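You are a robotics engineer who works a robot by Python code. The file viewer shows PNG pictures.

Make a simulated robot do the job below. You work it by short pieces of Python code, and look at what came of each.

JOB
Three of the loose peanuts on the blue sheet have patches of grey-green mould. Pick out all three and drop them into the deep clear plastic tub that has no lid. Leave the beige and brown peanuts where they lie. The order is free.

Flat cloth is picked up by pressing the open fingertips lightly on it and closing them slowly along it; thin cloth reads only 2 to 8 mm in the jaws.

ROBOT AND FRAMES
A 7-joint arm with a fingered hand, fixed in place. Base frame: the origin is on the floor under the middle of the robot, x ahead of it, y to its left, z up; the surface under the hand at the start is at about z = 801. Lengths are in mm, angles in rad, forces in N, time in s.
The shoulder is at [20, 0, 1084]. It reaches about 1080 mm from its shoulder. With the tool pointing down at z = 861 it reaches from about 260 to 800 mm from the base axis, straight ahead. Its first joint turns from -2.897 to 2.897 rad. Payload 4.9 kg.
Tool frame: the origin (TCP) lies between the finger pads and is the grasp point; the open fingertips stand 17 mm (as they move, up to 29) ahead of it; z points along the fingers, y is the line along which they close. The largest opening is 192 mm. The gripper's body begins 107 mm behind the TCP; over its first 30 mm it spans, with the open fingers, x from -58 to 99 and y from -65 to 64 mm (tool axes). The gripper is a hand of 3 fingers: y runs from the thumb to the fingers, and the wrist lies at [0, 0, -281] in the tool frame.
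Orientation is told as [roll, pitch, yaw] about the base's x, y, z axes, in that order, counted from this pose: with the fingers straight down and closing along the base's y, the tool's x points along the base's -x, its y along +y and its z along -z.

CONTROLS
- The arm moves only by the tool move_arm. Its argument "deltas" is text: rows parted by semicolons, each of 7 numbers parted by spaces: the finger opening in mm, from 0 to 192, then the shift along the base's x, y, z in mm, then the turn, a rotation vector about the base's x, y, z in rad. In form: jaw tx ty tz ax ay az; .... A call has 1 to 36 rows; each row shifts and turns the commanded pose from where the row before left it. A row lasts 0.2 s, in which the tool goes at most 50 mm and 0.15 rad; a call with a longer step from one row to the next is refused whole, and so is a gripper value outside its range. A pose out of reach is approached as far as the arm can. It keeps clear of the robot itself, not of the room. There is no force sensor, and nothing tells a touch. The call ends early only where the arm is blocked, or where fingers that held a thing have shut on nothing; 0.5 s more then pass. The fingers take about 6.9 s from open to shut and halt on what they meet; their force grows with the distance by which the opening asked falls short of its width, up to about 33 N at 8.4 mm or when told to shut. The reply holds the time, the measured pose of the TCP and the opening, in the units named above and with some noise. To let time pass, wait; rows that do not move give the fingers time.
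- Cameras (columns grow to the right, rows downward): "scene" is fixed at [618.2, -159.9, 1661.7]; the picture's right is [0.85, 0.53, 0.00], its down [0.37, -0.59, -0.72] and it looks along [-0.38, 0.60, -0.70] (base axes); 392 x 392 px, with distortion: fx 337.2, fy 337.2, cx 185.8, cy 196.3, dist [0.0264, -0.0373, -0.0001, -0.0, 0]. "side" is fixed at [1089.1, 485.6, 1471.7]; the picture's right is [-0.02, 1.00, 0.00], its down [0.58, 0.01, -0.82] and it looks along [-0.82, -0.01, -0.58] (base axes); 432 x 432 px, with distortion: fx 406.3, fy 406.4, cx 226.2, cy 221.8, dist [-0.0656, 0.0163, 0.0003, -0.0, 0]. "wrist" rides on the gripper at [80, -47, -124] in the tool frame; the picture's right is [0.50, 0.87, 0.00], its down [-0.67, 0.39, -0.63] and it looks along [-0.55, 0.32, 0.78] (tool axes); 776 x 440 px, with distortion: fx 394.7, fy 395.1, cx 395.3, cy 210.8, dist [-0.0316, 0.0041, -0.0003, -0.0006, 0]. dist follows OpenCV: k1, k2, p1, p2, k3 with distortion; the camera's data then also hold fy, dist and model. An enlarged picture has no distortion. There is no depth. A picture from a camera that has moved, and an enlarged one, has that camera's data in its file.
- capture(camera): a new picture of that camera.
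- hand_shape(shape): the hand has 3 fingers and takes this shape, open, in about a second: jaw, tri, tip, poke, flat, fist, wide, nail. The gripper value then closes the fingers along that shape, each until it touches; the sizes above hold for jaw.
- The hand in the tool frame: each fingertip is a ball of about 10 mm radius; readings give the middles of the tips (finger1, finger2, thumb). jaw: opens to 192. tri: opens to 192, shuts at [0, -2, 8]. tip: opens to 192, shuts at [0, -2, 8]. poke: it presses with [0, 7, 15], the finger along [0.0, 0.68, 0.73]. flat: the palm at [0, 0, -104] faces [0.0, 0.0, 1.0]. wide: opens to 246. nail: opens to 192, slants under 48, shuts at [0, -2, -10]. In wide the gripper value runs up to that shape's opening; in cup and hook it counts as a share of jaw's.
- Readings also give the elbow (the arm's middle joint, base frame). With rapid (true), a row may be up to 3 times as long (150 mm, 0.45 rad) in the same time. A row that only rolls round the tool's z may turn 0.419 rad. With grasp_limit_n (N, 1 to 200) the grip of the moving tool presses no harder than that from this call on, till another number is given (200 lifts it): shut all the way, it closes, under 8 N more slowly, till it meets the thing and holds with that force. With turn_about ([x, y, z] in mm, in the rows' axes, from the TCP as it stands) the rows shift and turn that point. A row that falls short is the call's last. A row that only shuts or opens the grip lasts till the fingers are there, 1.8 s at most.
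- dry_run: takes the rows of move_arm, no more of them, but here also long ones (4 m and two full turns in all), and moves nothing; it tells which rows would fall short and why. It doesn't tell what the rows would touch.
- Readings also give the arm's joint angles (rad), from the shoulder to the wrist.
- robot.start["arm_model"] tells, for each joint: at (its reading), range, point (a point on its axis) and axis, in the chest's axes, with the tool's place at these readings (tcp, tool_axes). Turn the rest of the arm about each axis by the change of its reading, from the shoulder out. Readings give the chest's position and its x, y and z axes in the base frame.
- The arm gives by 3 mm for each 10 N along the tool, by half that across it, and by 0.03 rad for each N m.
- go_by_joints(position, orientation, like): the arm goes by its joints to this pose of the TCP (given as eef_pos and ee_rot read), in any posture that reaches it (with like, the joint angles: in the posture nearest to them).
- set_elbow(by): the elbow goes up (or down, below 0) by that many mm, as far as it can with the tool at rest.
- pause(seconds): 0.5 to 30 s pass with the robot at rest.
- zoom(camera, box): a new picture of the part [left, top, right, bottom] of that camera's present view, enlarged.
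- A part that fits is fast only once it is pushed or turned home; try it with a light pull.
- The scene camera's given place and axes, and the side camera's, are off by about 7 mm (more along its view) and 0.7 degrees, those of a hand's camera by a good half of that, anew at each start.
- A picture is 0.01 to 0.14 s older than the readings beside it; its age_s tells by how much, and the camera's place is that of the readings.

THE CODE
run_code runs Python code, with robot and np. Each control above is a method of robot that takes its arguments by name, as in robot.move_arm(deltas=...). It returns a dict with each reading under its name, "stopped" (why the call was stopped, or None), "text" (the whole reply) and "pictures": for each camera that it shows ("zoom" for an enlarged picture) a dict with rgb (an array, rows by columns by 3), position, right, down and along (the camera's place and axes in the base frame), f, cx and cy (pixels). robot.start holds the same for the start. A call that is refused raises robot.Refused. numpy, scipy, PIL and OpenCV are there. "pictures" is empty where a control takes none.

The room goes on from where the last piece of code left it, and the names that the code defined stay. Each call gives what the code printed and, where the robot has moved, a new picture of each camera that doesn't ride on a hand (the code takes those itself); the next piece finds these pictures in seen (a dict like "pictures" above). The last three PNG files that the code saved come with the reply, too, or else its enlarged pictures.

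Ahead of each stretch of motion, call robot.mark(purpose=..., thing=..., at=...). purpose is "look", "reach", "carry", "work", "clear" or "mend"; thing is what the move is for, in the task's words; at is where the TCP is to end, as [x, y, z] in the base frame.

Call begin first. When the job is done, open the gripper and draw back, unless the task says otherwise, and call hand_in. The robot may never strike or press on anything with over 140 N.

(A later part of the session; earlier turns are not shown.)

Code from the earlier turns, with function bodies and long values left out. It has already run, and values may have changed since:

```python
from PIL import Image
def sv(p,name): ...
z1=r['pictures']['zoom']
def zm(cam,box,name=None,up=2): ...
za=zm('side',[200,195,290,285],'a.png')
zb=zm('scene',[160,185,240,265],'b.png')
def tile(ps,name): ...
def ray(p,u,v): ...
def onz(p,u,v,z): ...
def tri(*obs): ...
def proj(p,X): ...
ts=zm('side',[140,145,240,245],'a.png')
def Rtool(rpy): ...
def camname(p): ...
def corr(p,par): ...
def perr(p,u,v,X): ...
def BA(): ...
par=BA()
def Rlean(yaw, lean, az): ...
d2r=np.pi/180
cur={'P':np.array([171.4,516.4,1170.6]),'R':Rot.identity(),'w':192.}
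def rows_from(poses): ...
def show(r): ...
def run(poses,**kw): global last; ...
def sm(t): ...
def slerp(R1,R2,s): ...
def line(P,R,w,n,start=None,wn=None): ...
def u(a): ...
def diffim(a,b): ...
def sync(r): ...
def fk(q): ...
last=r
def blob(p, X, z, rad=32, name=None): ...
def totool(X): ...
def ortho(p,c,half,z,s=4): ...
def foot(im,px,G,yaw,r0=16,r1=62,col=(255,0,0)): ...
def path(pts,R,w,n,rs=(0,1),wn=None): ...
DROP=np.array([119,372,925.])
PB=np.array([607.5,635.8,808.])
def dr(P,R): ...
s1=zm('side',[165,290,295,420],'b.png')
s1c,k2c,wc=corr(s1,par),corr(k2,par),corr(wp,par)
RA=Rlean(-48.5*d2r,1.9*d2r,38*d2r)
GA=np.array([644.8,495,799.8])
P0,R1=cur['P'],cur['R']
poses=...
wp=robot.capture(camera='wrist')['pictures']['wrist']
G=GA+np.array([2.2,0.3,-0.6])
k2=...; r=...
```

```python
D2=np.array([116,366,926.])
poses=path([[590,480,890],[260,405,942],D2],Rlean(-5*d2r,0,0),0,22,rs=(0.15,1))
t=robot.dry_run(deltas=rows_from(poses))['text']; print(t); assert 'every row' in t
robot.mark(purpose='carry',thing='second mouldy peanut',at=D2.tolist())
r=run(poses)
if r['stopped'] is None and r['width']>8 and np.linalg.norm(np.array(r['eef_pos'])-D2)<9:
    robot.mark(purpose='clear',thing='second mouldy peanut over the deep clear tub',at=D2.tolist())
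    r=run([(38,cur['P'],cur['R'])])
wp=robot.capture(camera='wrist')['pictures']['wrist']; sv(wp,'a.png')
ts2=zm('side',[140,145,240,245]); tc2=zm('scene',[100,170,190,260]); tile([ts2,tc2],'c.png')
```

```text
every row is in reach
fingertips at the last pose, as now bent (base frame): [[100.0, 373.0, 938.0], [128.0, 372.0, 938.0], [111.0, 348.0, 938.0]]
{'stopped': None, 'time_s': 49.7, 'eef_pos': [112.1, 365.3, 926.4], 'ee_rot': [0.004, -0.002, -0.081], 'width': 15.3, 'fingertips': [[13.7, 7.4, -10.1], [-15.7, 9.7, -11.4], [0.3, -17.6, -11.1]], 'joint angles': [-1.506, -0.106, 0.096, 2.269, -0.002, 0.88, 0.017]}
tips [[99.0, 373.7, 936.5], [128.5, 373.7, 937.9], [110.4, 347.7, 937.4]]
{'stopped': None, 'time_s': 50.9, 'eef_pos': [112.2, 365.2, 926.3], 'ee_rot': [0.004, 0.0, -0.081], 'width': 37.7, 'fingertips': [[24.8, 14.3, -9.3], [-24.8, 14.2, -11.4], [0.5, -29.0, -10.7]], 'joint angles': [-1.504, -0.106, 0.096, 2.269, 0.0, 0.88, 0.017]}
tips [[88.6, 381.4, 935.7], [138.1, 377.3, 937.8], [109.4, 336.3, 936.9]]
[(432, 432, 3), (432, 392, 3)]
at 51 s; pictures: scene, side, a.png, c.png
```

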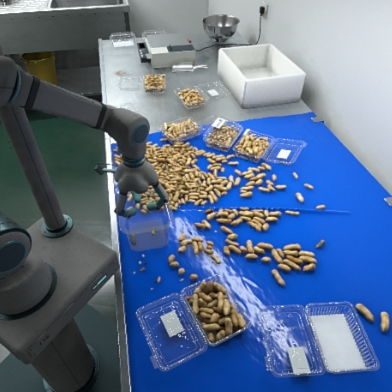

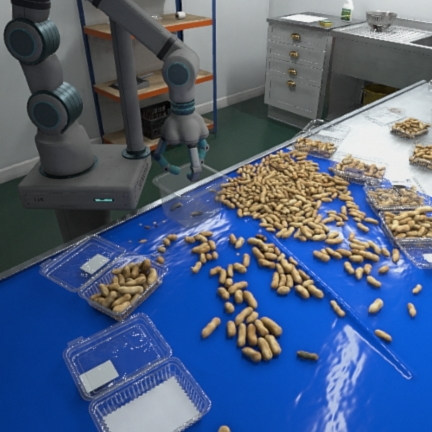

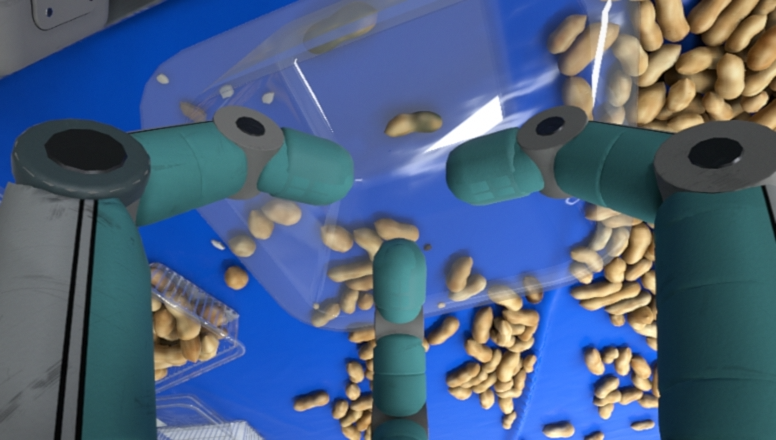

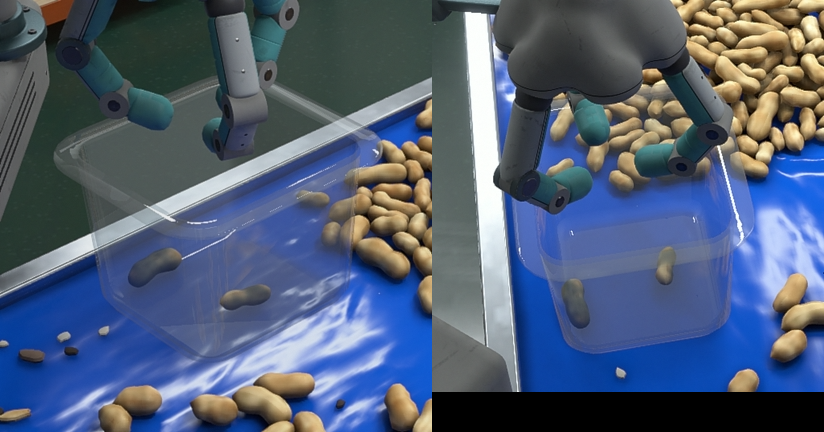

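```python
sync(last)
phi=66; RB=Rlean((phi-30)*d2r,21*d2r,phi*d2r)
lobe=np.array([610.5,650.5,808]); GB=lobe+2*u(phi); GB[2]=803.3
HB=GB-8*u(phi); HB[2]=838
poses=path([[230,430,938],[530,600,895],HB],RB,32,23,rs=(0.1,0.85))
t=robot.dry_run(deltas=rows_from(poses+[(32,GB,RB)]))['text']; print(t); assert 'every row' in t
robot.mark(purpose='reach',thing='third mouldy peanut',at=GB.tolist())
r=run(poses); print(HB,fk(r['joint angles']),RB.as_euler('xyz'))
wp=robot.capture(camera='wrist')['pictures']['wrist']; sv(wp,'a.png')
s1=zm('side',[262,295,352,385],'b.png'); k2=zm('scene',[285,195,360,270],'c.png')
```

```text
every row is in reach
fingertips at the last pose, as now bent (base frame): [[582.0, 646.0, 808.0], [621.0, 673.0, 825.0], [628.0, 626.0, 808.0]]
{'stopped': None, 'time_s': 55.8, 'eef_pos': [608.1, 643.5, 839.5], 'ee_rot': [0.188, -0.317, 0.596], 'width': 32.3, 'fingertips': [[22.2, 12.0, -10.1], [-23.7, 13.1, -10.1], [0.2, -26.0, -10.3]], 'joint angles': [-0.878, 1.288, -0.099, 0.607, 0.112, 0.993, -1.361]}
tips [[581.9, 637.7, 844.1], [617.4, 663.1, 858.6], [622.0, 619.7, 844.4]]
[608.06  645.019 838.   ] [608.507 644.069 839.75 ] [ 0.19  -0.316  0.598]
at 56 s; pictures: scene, side, a.png, b.png, c.png
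```

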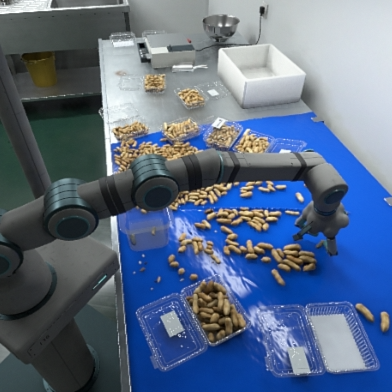

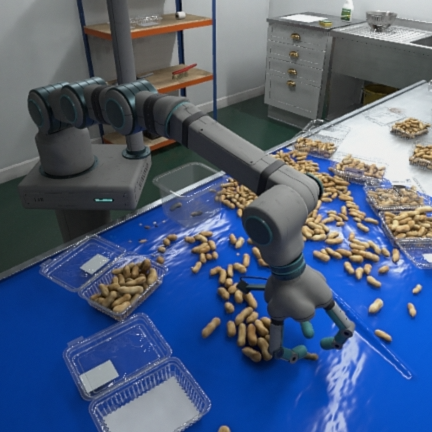

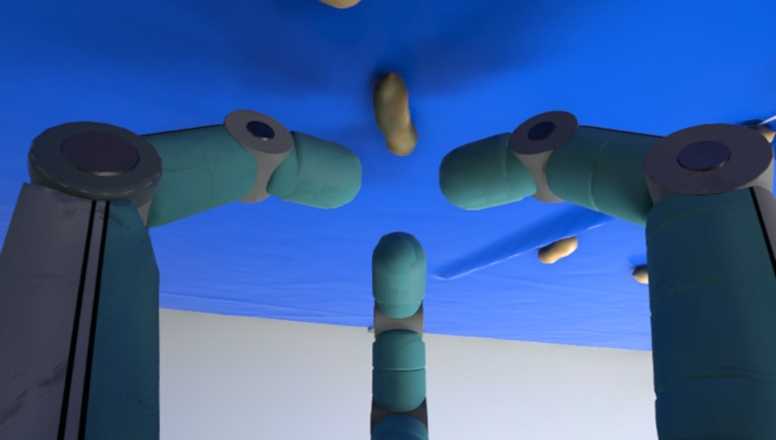

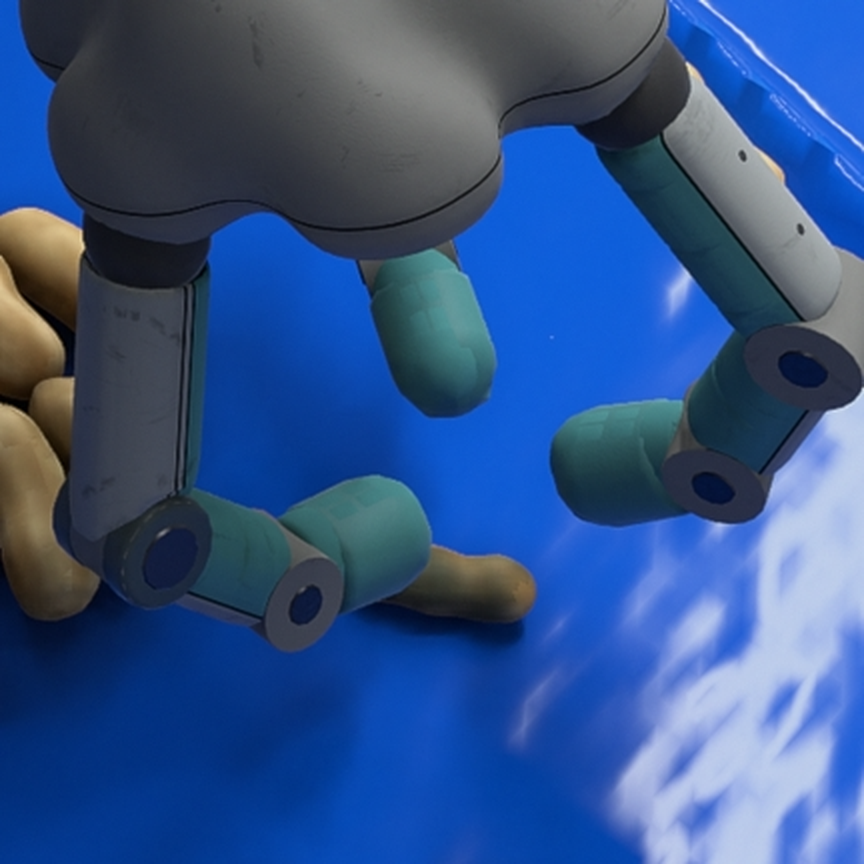

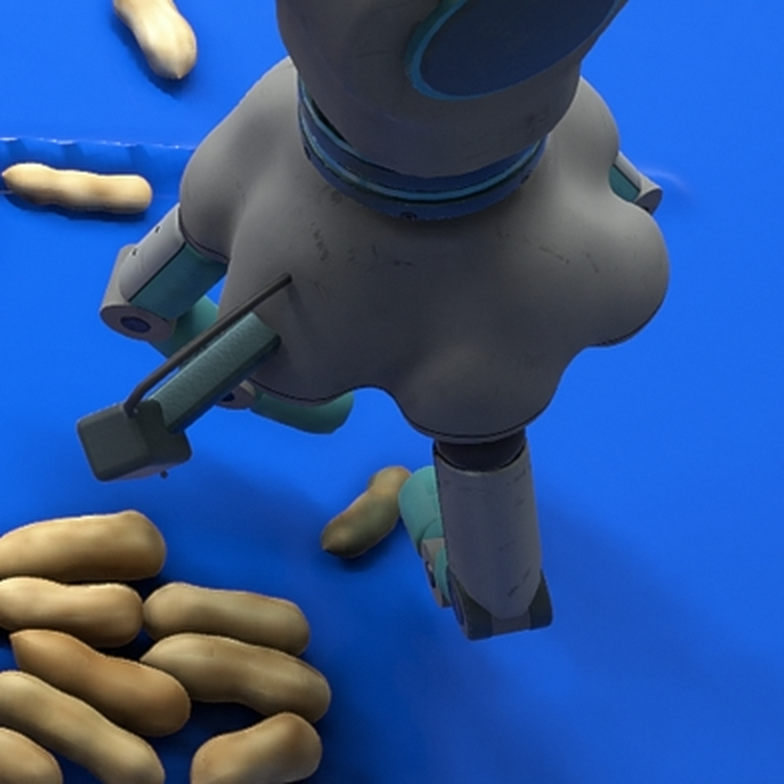

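```python
s1c,k2c,wc=corr(s1,par),corr(k2,par),corr(wp,par)
print('f1 tip',tri((s1c,444/2,367/2),(k2c,325/2,404/2)),'th tip',tri((s1c,376/2,532/2),(k2c,430/2,497/2)))
wz=zm('wrist',[300,60,490,168],'a.png',1)
for z in (807,808,809): print(z,blob(wz,PB,z),'far lobe',onz(wc,401.5,140,z),'near',onz(wc,391,95,z))
T=np.array([np.array(last['eef_pos'])+Rtool(last['ee_rot'])@np.array(t) for t in last['fingertips']])
print([proj(s1c,t)*2 for t in T],[proj(k2c,t)*2 for t in T])
print(tri((s1c,502/2,589/2),(k2c,394/2,488/2)))
```

```text
f1 tip (array([583.8, 636.6, 843.9]), [0.5, 0.5]) th tip (array([621.4, 618.5, 842.3]), [0.9, 0.9])
807 (array([605.9, 637.2]), 74.4, 47.6, 15.7) far lobe [609.254 651.657 807.   ] near [602.555 626.248 807.   ]
808 (array([605.5, 636.2]), 74.4, 47.2, 15.5) far lobe [608.787 650.56  808.   ] near [602.149 625.38  808.   ]
809 (array([605. , 635.2]), 74.4, 46.8, 15.4) far lobe [608.321 649.464 809.   ] near [601.743 624.511 809.   ]
[array([446.471, 360.829]), array([613.941, 460.546]), array([386.427, 523.921])] [array([319.734, 396.517]), array([477.449, 360.021]), array([436.234, 493.462])]
(array([610.8, 648.8, 808.7]), [0.0, 0.0])
at 56 s; pictures: a.png
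```

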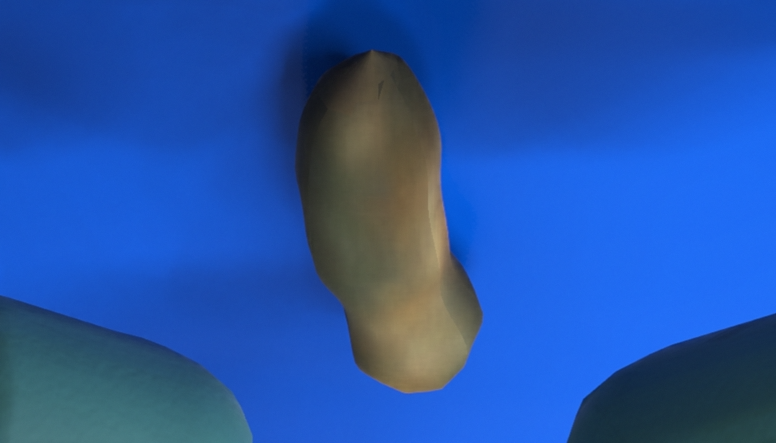

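```python
GB=np.array([612.7,653.8,803.3])
robot.mark(purpose='reach',thing='third mouldy peanut',at=GB.tolist())
P0=cur['P']
poses=[(28,np.r_[(P0+(GB-P0)*f)[:2],z],RB) for z,f in zip((835,828,819,811,805.5,803.3),(0.15,0.5,0.85,1,1,1))]
r=run(poses); print(fk(r['joint angles']))
k3=zm('wrist',[270,100,530,280],'a.png',1); s1=zm('side',[272,315,344,387],'b.png'); k2=zm('scene',[288,208,353,273],'c.png')
```

```text
{'stopped': None, 'time_s': 57.3, 'eef_pos': [611.5, 655.2, 805.6], 'ee_rot': [0.188, -0.317, 0.596], 'width': 28.3, 'fingertips': [[20.5, 11.7, -11.2], [-20.0, 12.4, -11.6], [0.1, -23.1, -11.0]], 'joint angles': [-0.883, 1.436, -0.131, 0.459, 0.106, 1.025, -1.353]}
tips [[586.7, 649.7, 811.7], [618.1, 671.8, 824.9], [623.6, 633.5, 811.7]]
[612.154 653.891 805.925]
at 57 s; pictures: scene, side, a.png, b.png, c.png
```

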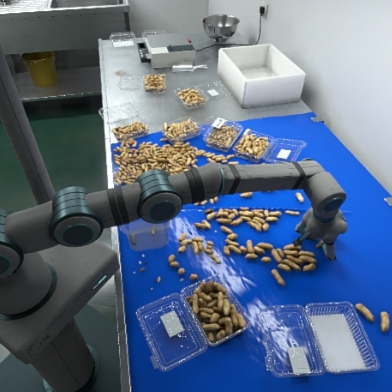

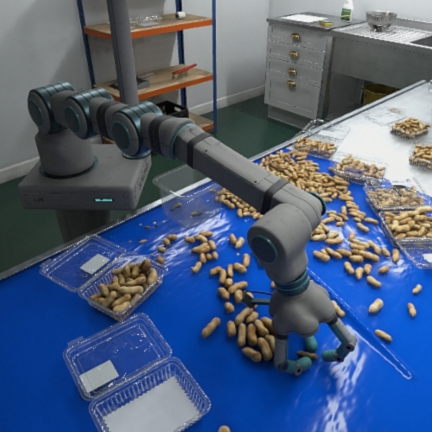

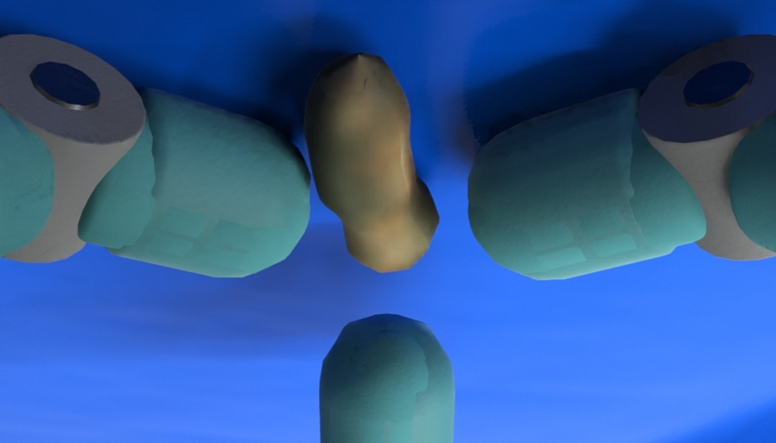

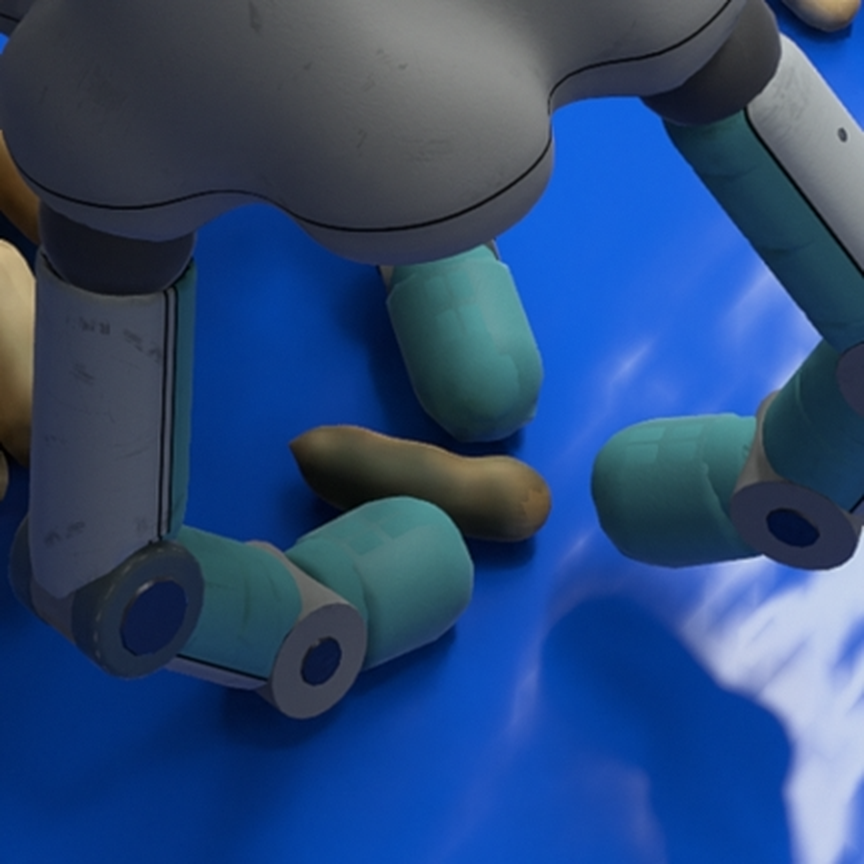

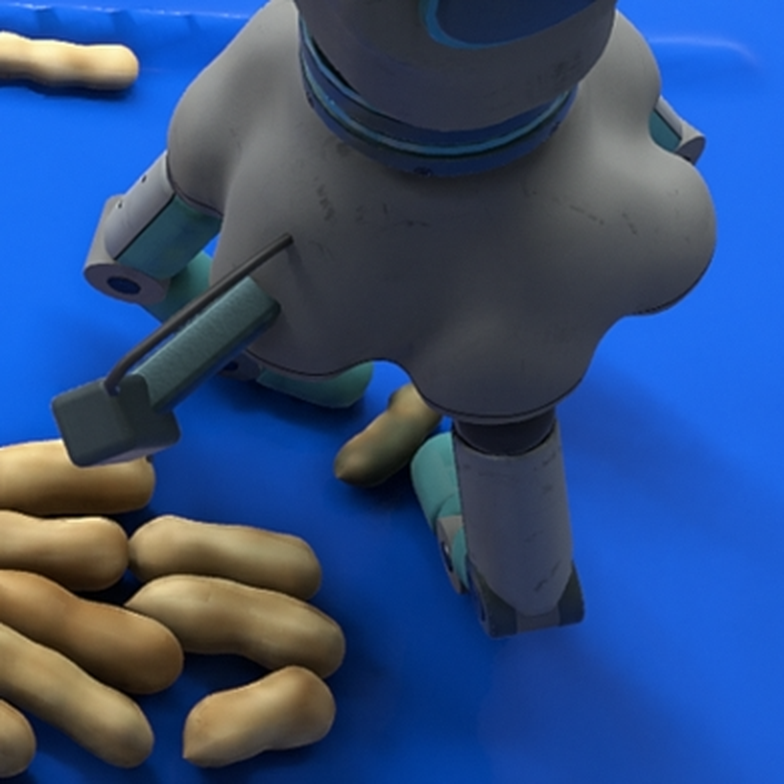

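```python
G=GB-1.5*u(phi)+1.8*u(phi-90)+np.array([0,0,-2.0])
r=run([(22,G,RB),(12,G,RB)],grasp_limit_n=5); print(fk(r['joint angles']))
k3=zm('wrist',[270,100,530,280],'a.png',1); s1=zm('side',[272,315,344,387],'b.png')
```

```text
{'stopped': None, 'time_s': 58.2, 'eef_pos': [613.1, 652.1, 803.7], 'ee_rot': [0.186, -0.32, 0.596], 'width': 25.9, 'fingertips': [[17.1, 10.7, -12.0], [-16.6, 9.7, -12.3], [-0.1, -19.7, -12.1]], 'joint angles': [-0.88, 1.421, -0.122, 0.478, 0.108, 1.011, -1.358]}
tips [[591.4, 647.4, 811.4], [618.5, 664.5, 822.1], [623.2, 632.8, 811.6]]
[613.359 651.622 804.269]
at 58 s; pictures: scene, side, a.png, b.png
```

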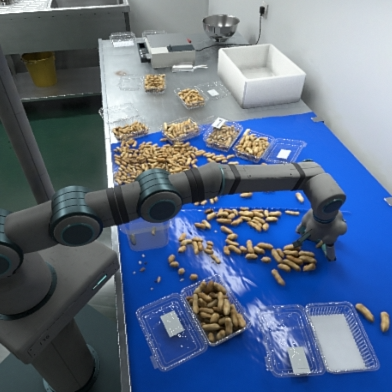

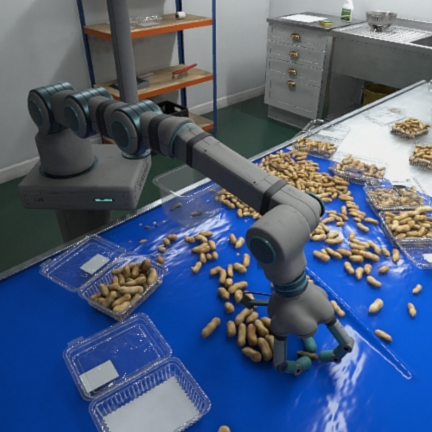

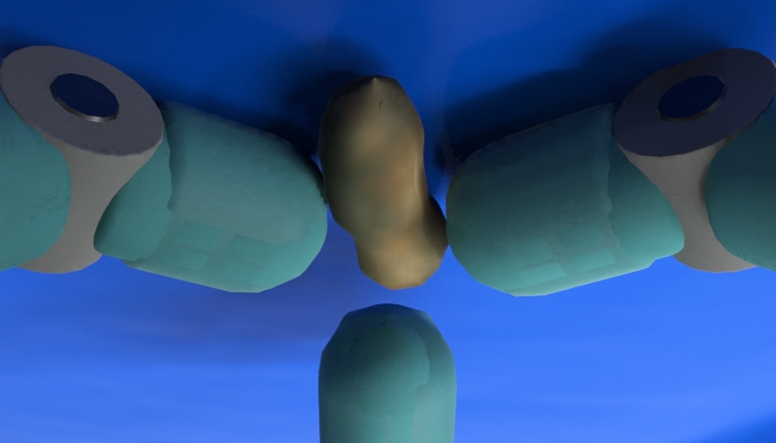

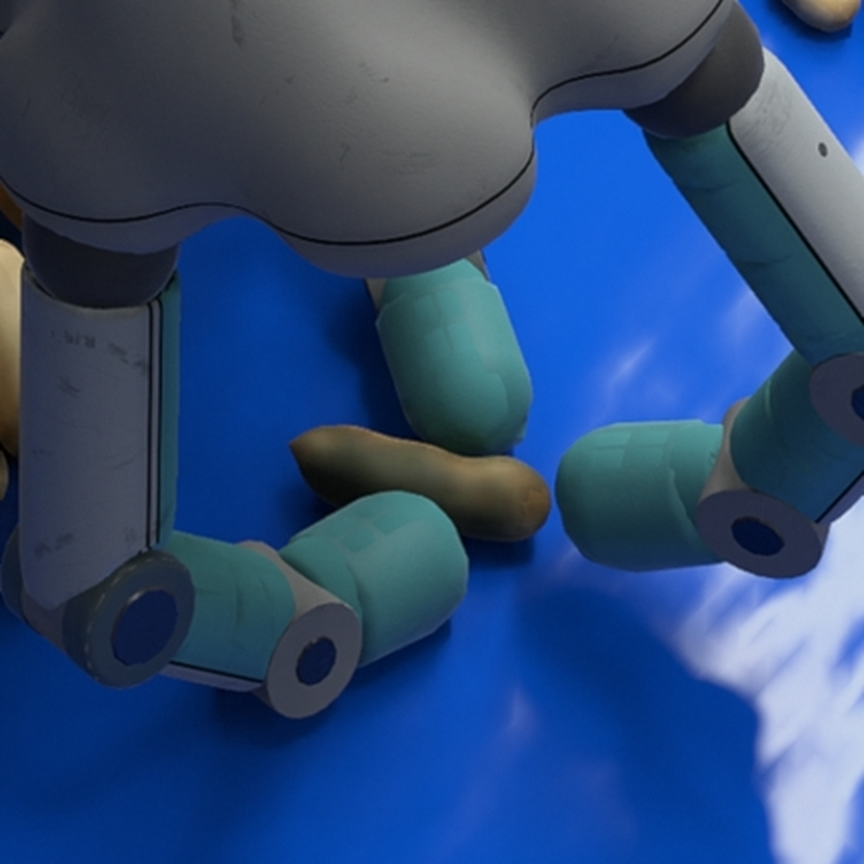

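```python
G=G+np.array([0,0,1.2])
r=run([(8,G,RB)]*3,grasp_limit_n=6); print(fk(r['joint angles']))
k3=zm('wrist',[270,100,530,280],'a.png',1); s1=zm('side',[272,315,344,387],'b.png')
```

```text
{'stopped': None, 'time_s': 59.2, 'eef_pos': [613.1, 651.9, 803.5], 'ee_rot': [0.187, -0.316, 0.594], 'width': 19.8, 'fingertips': [[14.9, 9.2, -12.0], [-14.9, 10.0, -12.1], [-0.3, -17.9, -12.0]], 'joint angles': [-0.88, 1.422, -0.122, 0.478, 0.108, 1.011, -1.358]}
tips [[594.1, 647.3, 811.7], [617.1, 663.7, 821.2], [622.2, 634.2, 811.6]]
[613.18  651.406 803.388]
at 59 s; pictures: scene, side, a.png, b.png
```

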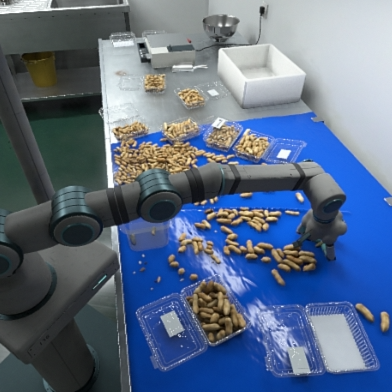

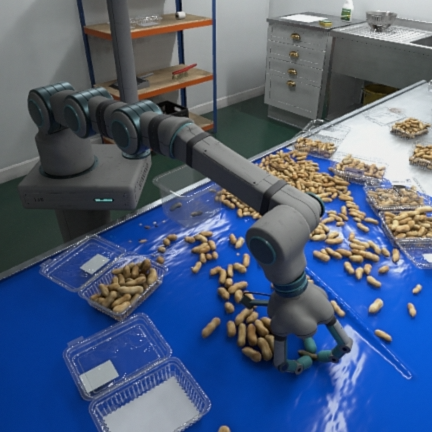

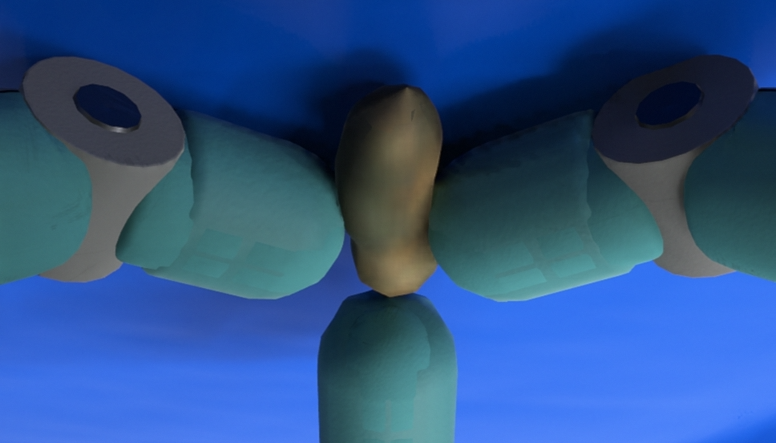

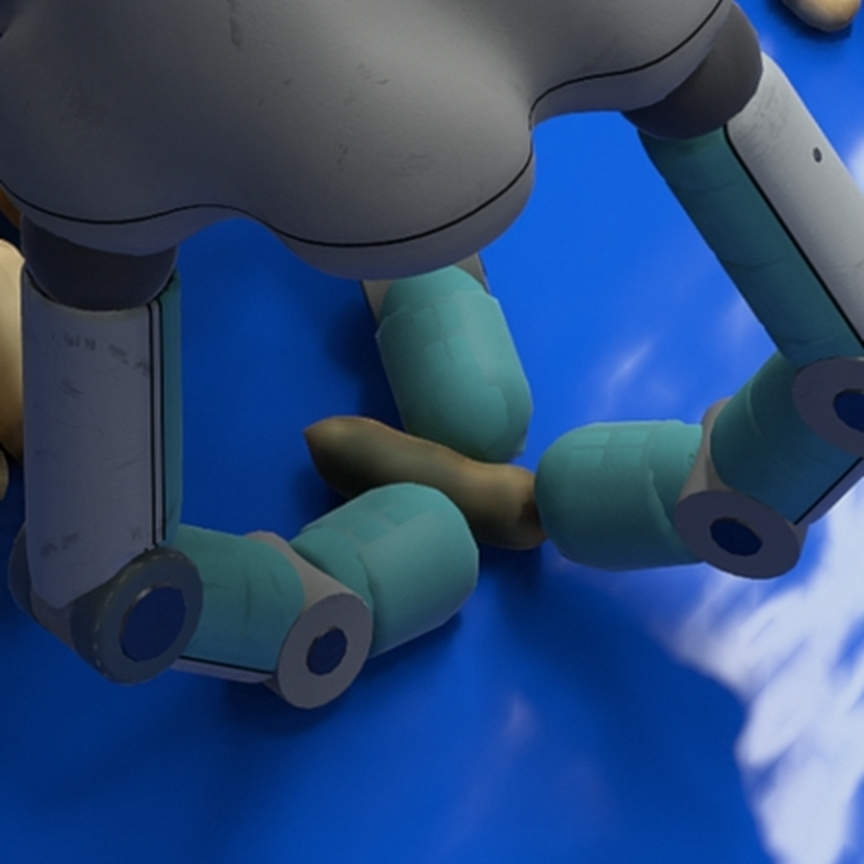

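```python
D3=np.array([116,380,926.])
robot.mark(purpose='carry',thing='third mouldy peanut',at=D3.tolist())
r=run([(8,G+np.array([0,0,dz]),RB) for dz in (3,9,17,25)])
k3=zm('wrist',[270,100,530,280],'a.png',1); s1=zm('side',[272,305,344,377],'b.png')
```

```text
{'stopped': None, 'time_s': 60.5, 'eef_pos': [613.7, 651.1, 828.6], 'ee_rot': [0.187, -0.316, 0.594], 'width': 16.8, 'fingertips': [[14.0, 9.1, -10.9], [-13.4, 8.5, -11.8], [0.0, -17.3, -11.1]], 'joint angles': [-0.878, 1.386, -0.127, 0.49, 0.108, 1.038, -1.354]}
tips [[595.6, 647.2, 836.0], [617.4, 661.0, 845.3], [622.4, 634.0, 835.9]]
at 60 s; pictures: scene, side, a.png, b.png
```

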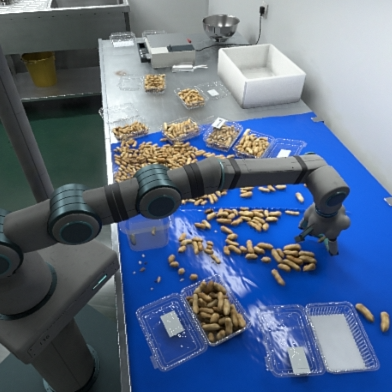

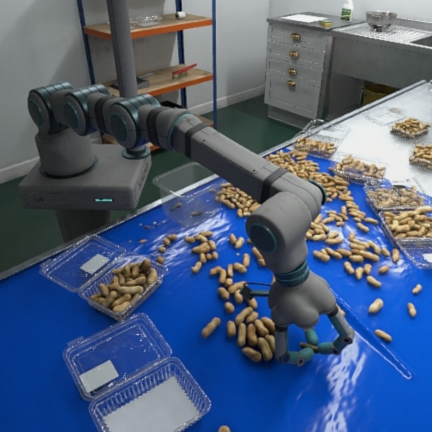

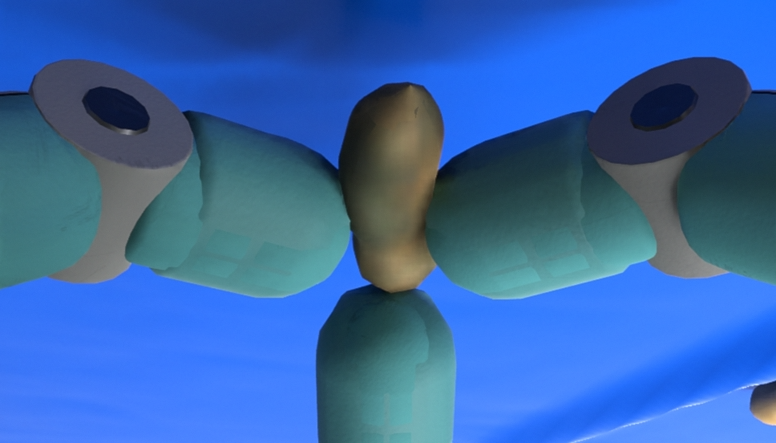

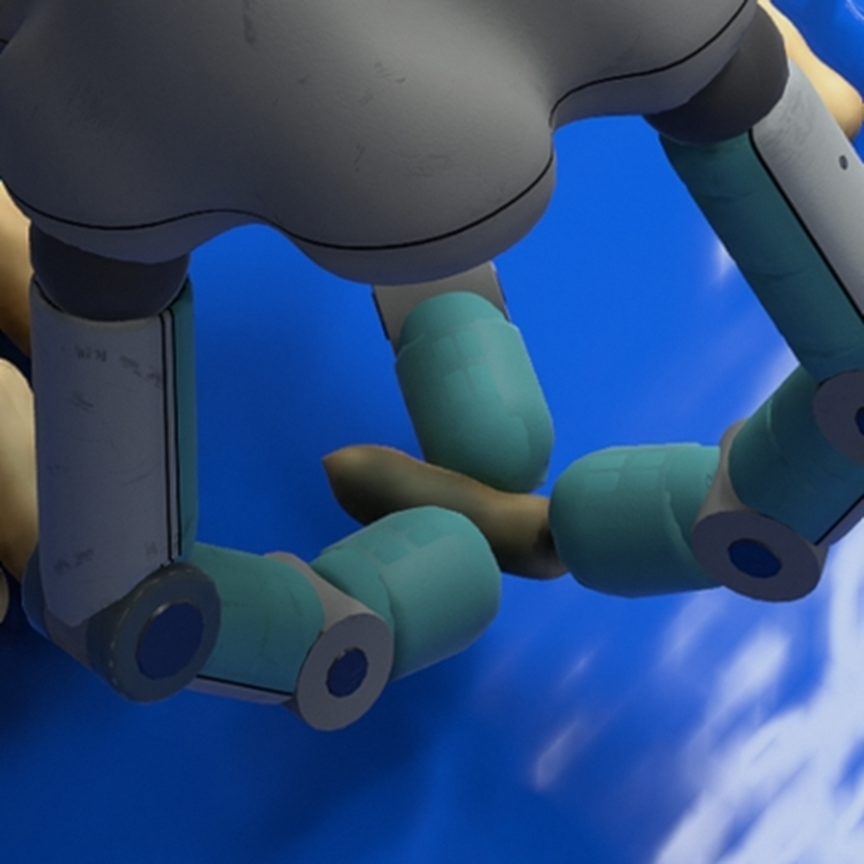

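```python
D3=np.array([114,386,924.])
poses=path([[560,615,885],[260,455,945],D3],Rlean(20*d2r,0,0),8,23,rs=(0.15,0.9))
t=robot.dry_run(deltas=rows_from(poses))['text']; print(t); assert 'every row' in t
robot.mark(purpose='carry',thing='third mouldy peanut',at=D3.tolist())
r=run(poses)
if r['stopped'] is None and r['width']>10 and np.linalg.norm(np.array(r['eef_pos'])-D3)<9:
    robot.mark(purpose='clear',thing='third mouldy peanut over the deep clear tub',at=D3.tolist())
    r=run([(38,cur['P'],cur['R'])])
wp=robot.capture(camera='wrist')['pictures']['wrist']; sv(wp,'a.png')
ts2=zm('side',[140,145,240,245]); tc2=zm('scene',[100,170,190,260]); tile([ts2,tc2],'c.png')
```

```text
every row is in reach
fingertips at the last pose, as now bent (base frame): [[98.0, 389.0, 936.0], [125.0, 398.0, 937.0], [120.0, 369.0, 936.0]]
{'stopped': None, 'time_s': 65.4, 'eef_pos': [114.1, 386.0, 924.0], 'ee_rot': [0.002, 0.0, 0.349], 'width': 14.9, 'fingertips': [[13.6, 8.1, -10.9], [-13.3, 8.1, -11.6], [-0.4, -15.9, -11.1]], 'joint angles': [-1.504, 0.016, -0.009, 2.264, 0.0, 0.871, -0.415]}
tips [[98.6, 388.9, 934.9], [123.8, 398.1, 935.6], [119.9, 371.2, 935.1]]
{'stopped': None, 'time_s': 66.8, 'eef_pos': [114.2, 386.0, 924.1], 'ee_rot': [0.002, 0.001, 0.349], 'width': 37.5, 'fingertips': [[25.7, 13.9, -11.2], [-25.4, 13.7, -10.7], [0.3, -28.5, -10.1]], 'joint angles': [-1.503, 0.016, -0.01, 2.264, 0.003, 0.871, -0.419]}
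tips [[85.3, 390.3, 935.4], [133.4, 407.5, 934.8], [123.7, 359.1, 934.1]]
[(432, 432, 3), (432, 392, 3)]
at 67 s; pictures: scene, side, a.png, c.png
```

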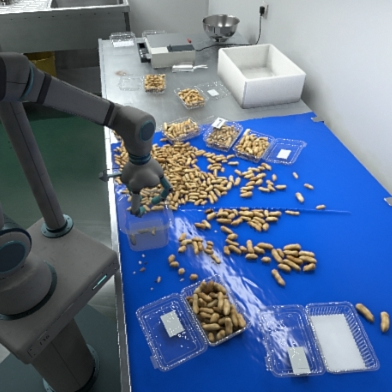

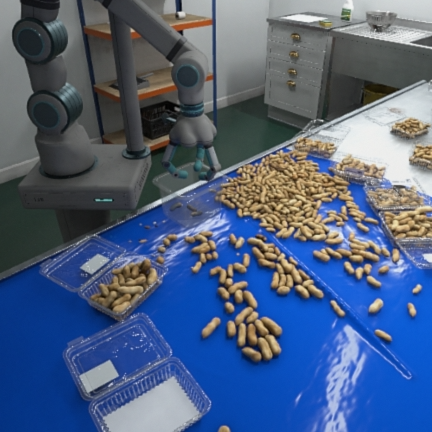

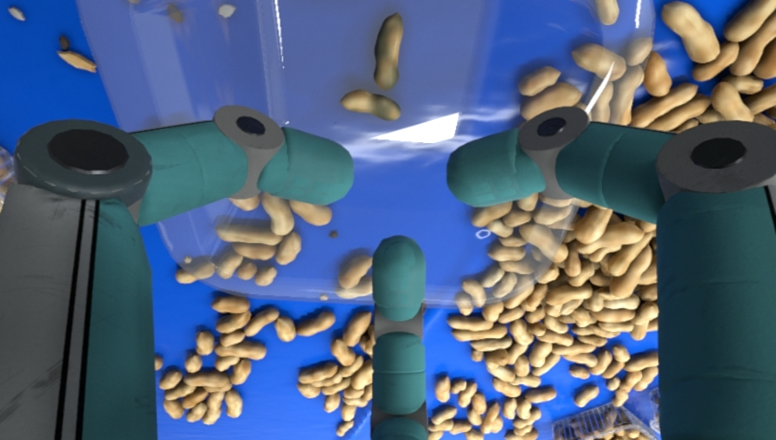

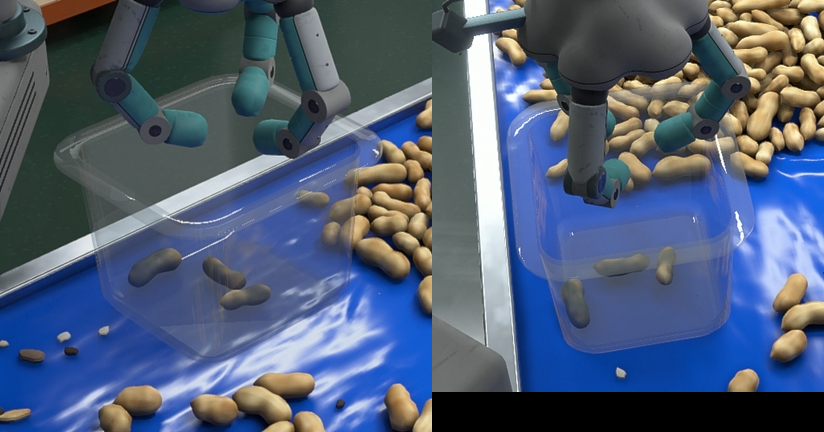

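```python
E=np.array([135,440,1100.])
robot.mark(purpose='clear',thing='deep clear tub',at=E.tolist())
r=run(line(E,cur['R'],100,11),grasp_limit_n=200)
e1=zm('side',[180,260,340,420]); e2=zm('side',[200,195,290,285]); e3=zm('side',[140,145,240,245])
def d_(a,b): return diffim(a,b)['rgb']
Image.fromarray(np.vstack([np.hstack([e1['rgb'],e2['rgb'],e3['rgb']]),np.hstack([d_(z1,e1),d_(za,e2),d_(ts,e3)])]).astype(np.uint8)).save('a.png')
zm('side',[210,130,370,290],'b.png'); zm('scene',[105,125,245,265],'c.png')
```

```text
{'stopped': None, 'time_s': 69.3, 'eef_pos': [134.2, 440.6, 1100.1], 'ee_rot': [0.002, 0.001, 0.349], 'width': 99.7, 'fingertips': [[50.9, 28.7, 7.6], [-51.5, 30.3, 8.0], [0.8, -59.8, 7.1]], 'joint angles': [-1.466, 0.049, -0.145, 1.918, 0.002, 1.318, -0.454]}
tips [[76.5, 450.2, 1092.6], [172.2, 486.7, 1092.1], [153.9, 384.1, 1092.9]]
at 69 s; pictures: scene, side, a.png, b.png, c.png
```

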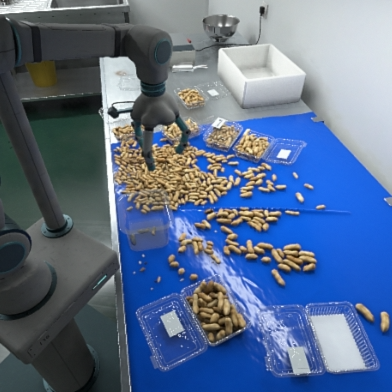

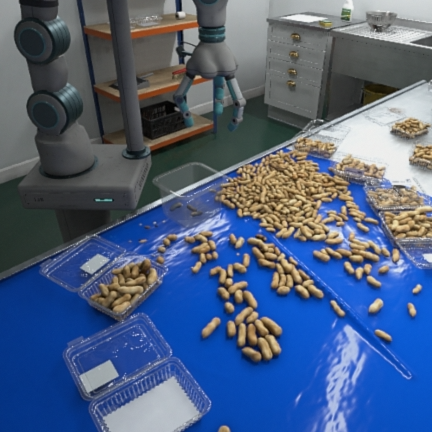

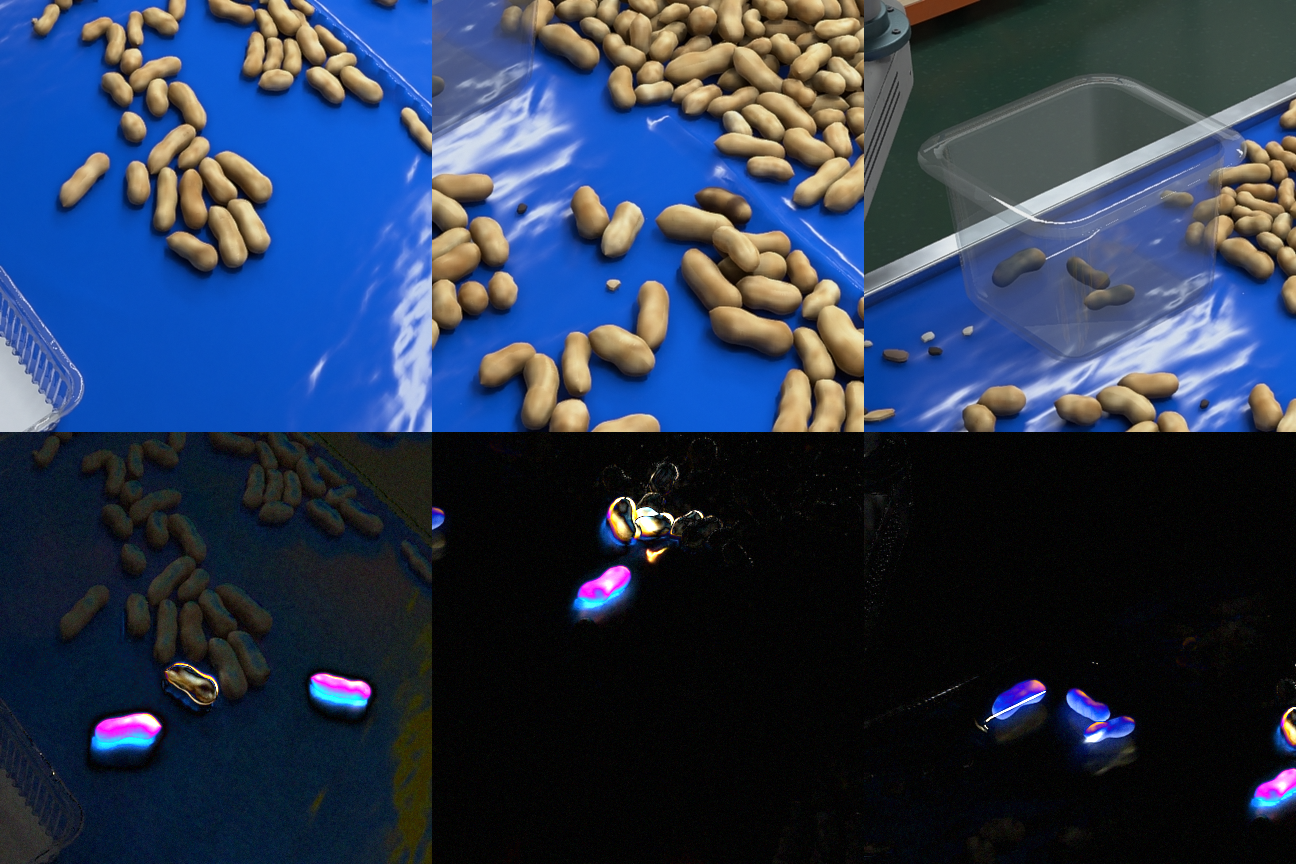

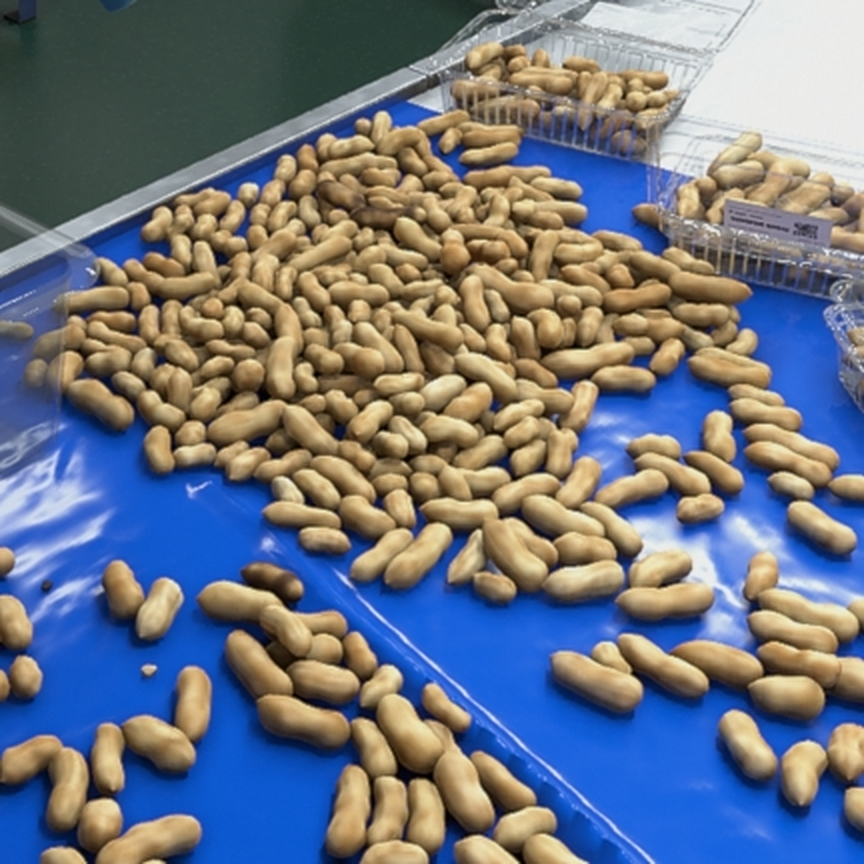

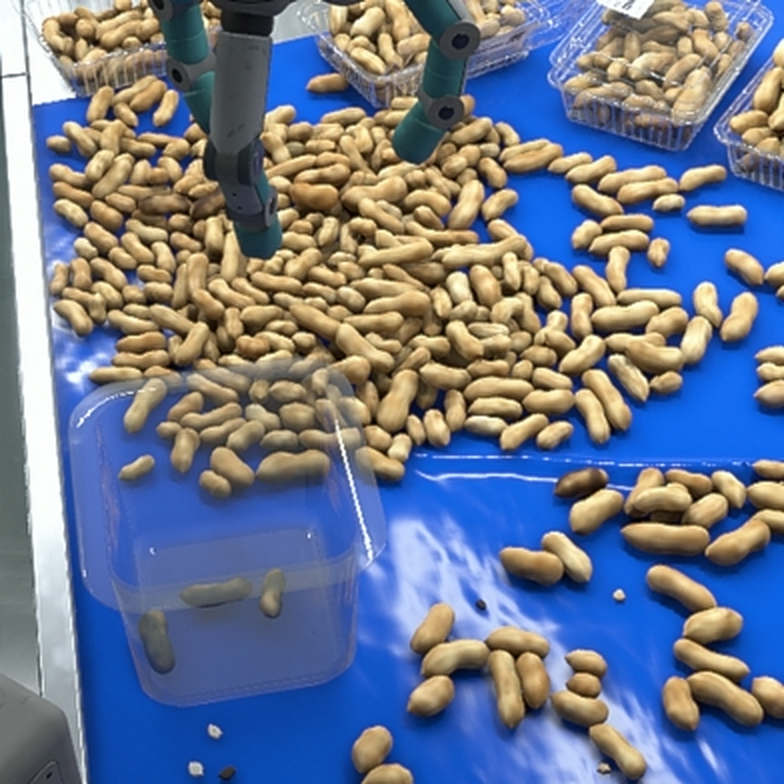

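```python
e4=zm('scene',[160,185,240,265])
def crop(p,c,h=45,s=6):
    im=Image.fromarray(p['rgb'].astype(np.uint8)).crop((c[0]-h,c[1]-h,c[0]+h,c[1]+h)); return np.array(im.resize((2*h*s,2*h*s),Image.LANCZOS))
Image.fromarray(np.vstack([np.hstack([crop(za,(218,88)),crop(e2,(218,88))]),np.hstack([crop(zb,(75,98)),crop(e4,(75,98))])])).save('a.png')
```

```text
at 69 s; pictures: a.png
```

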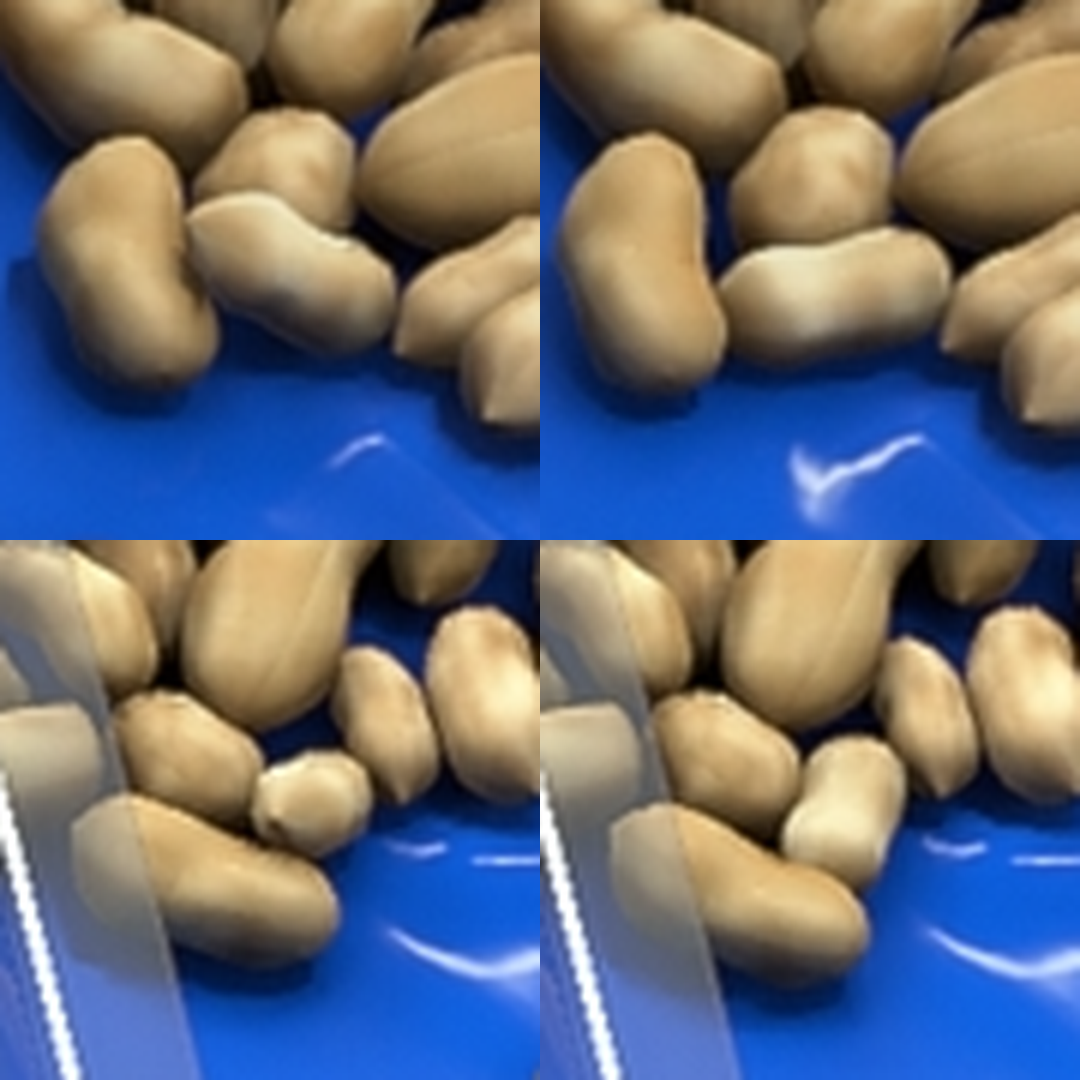

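Request:
hand_in()

```text
Handed in.
```

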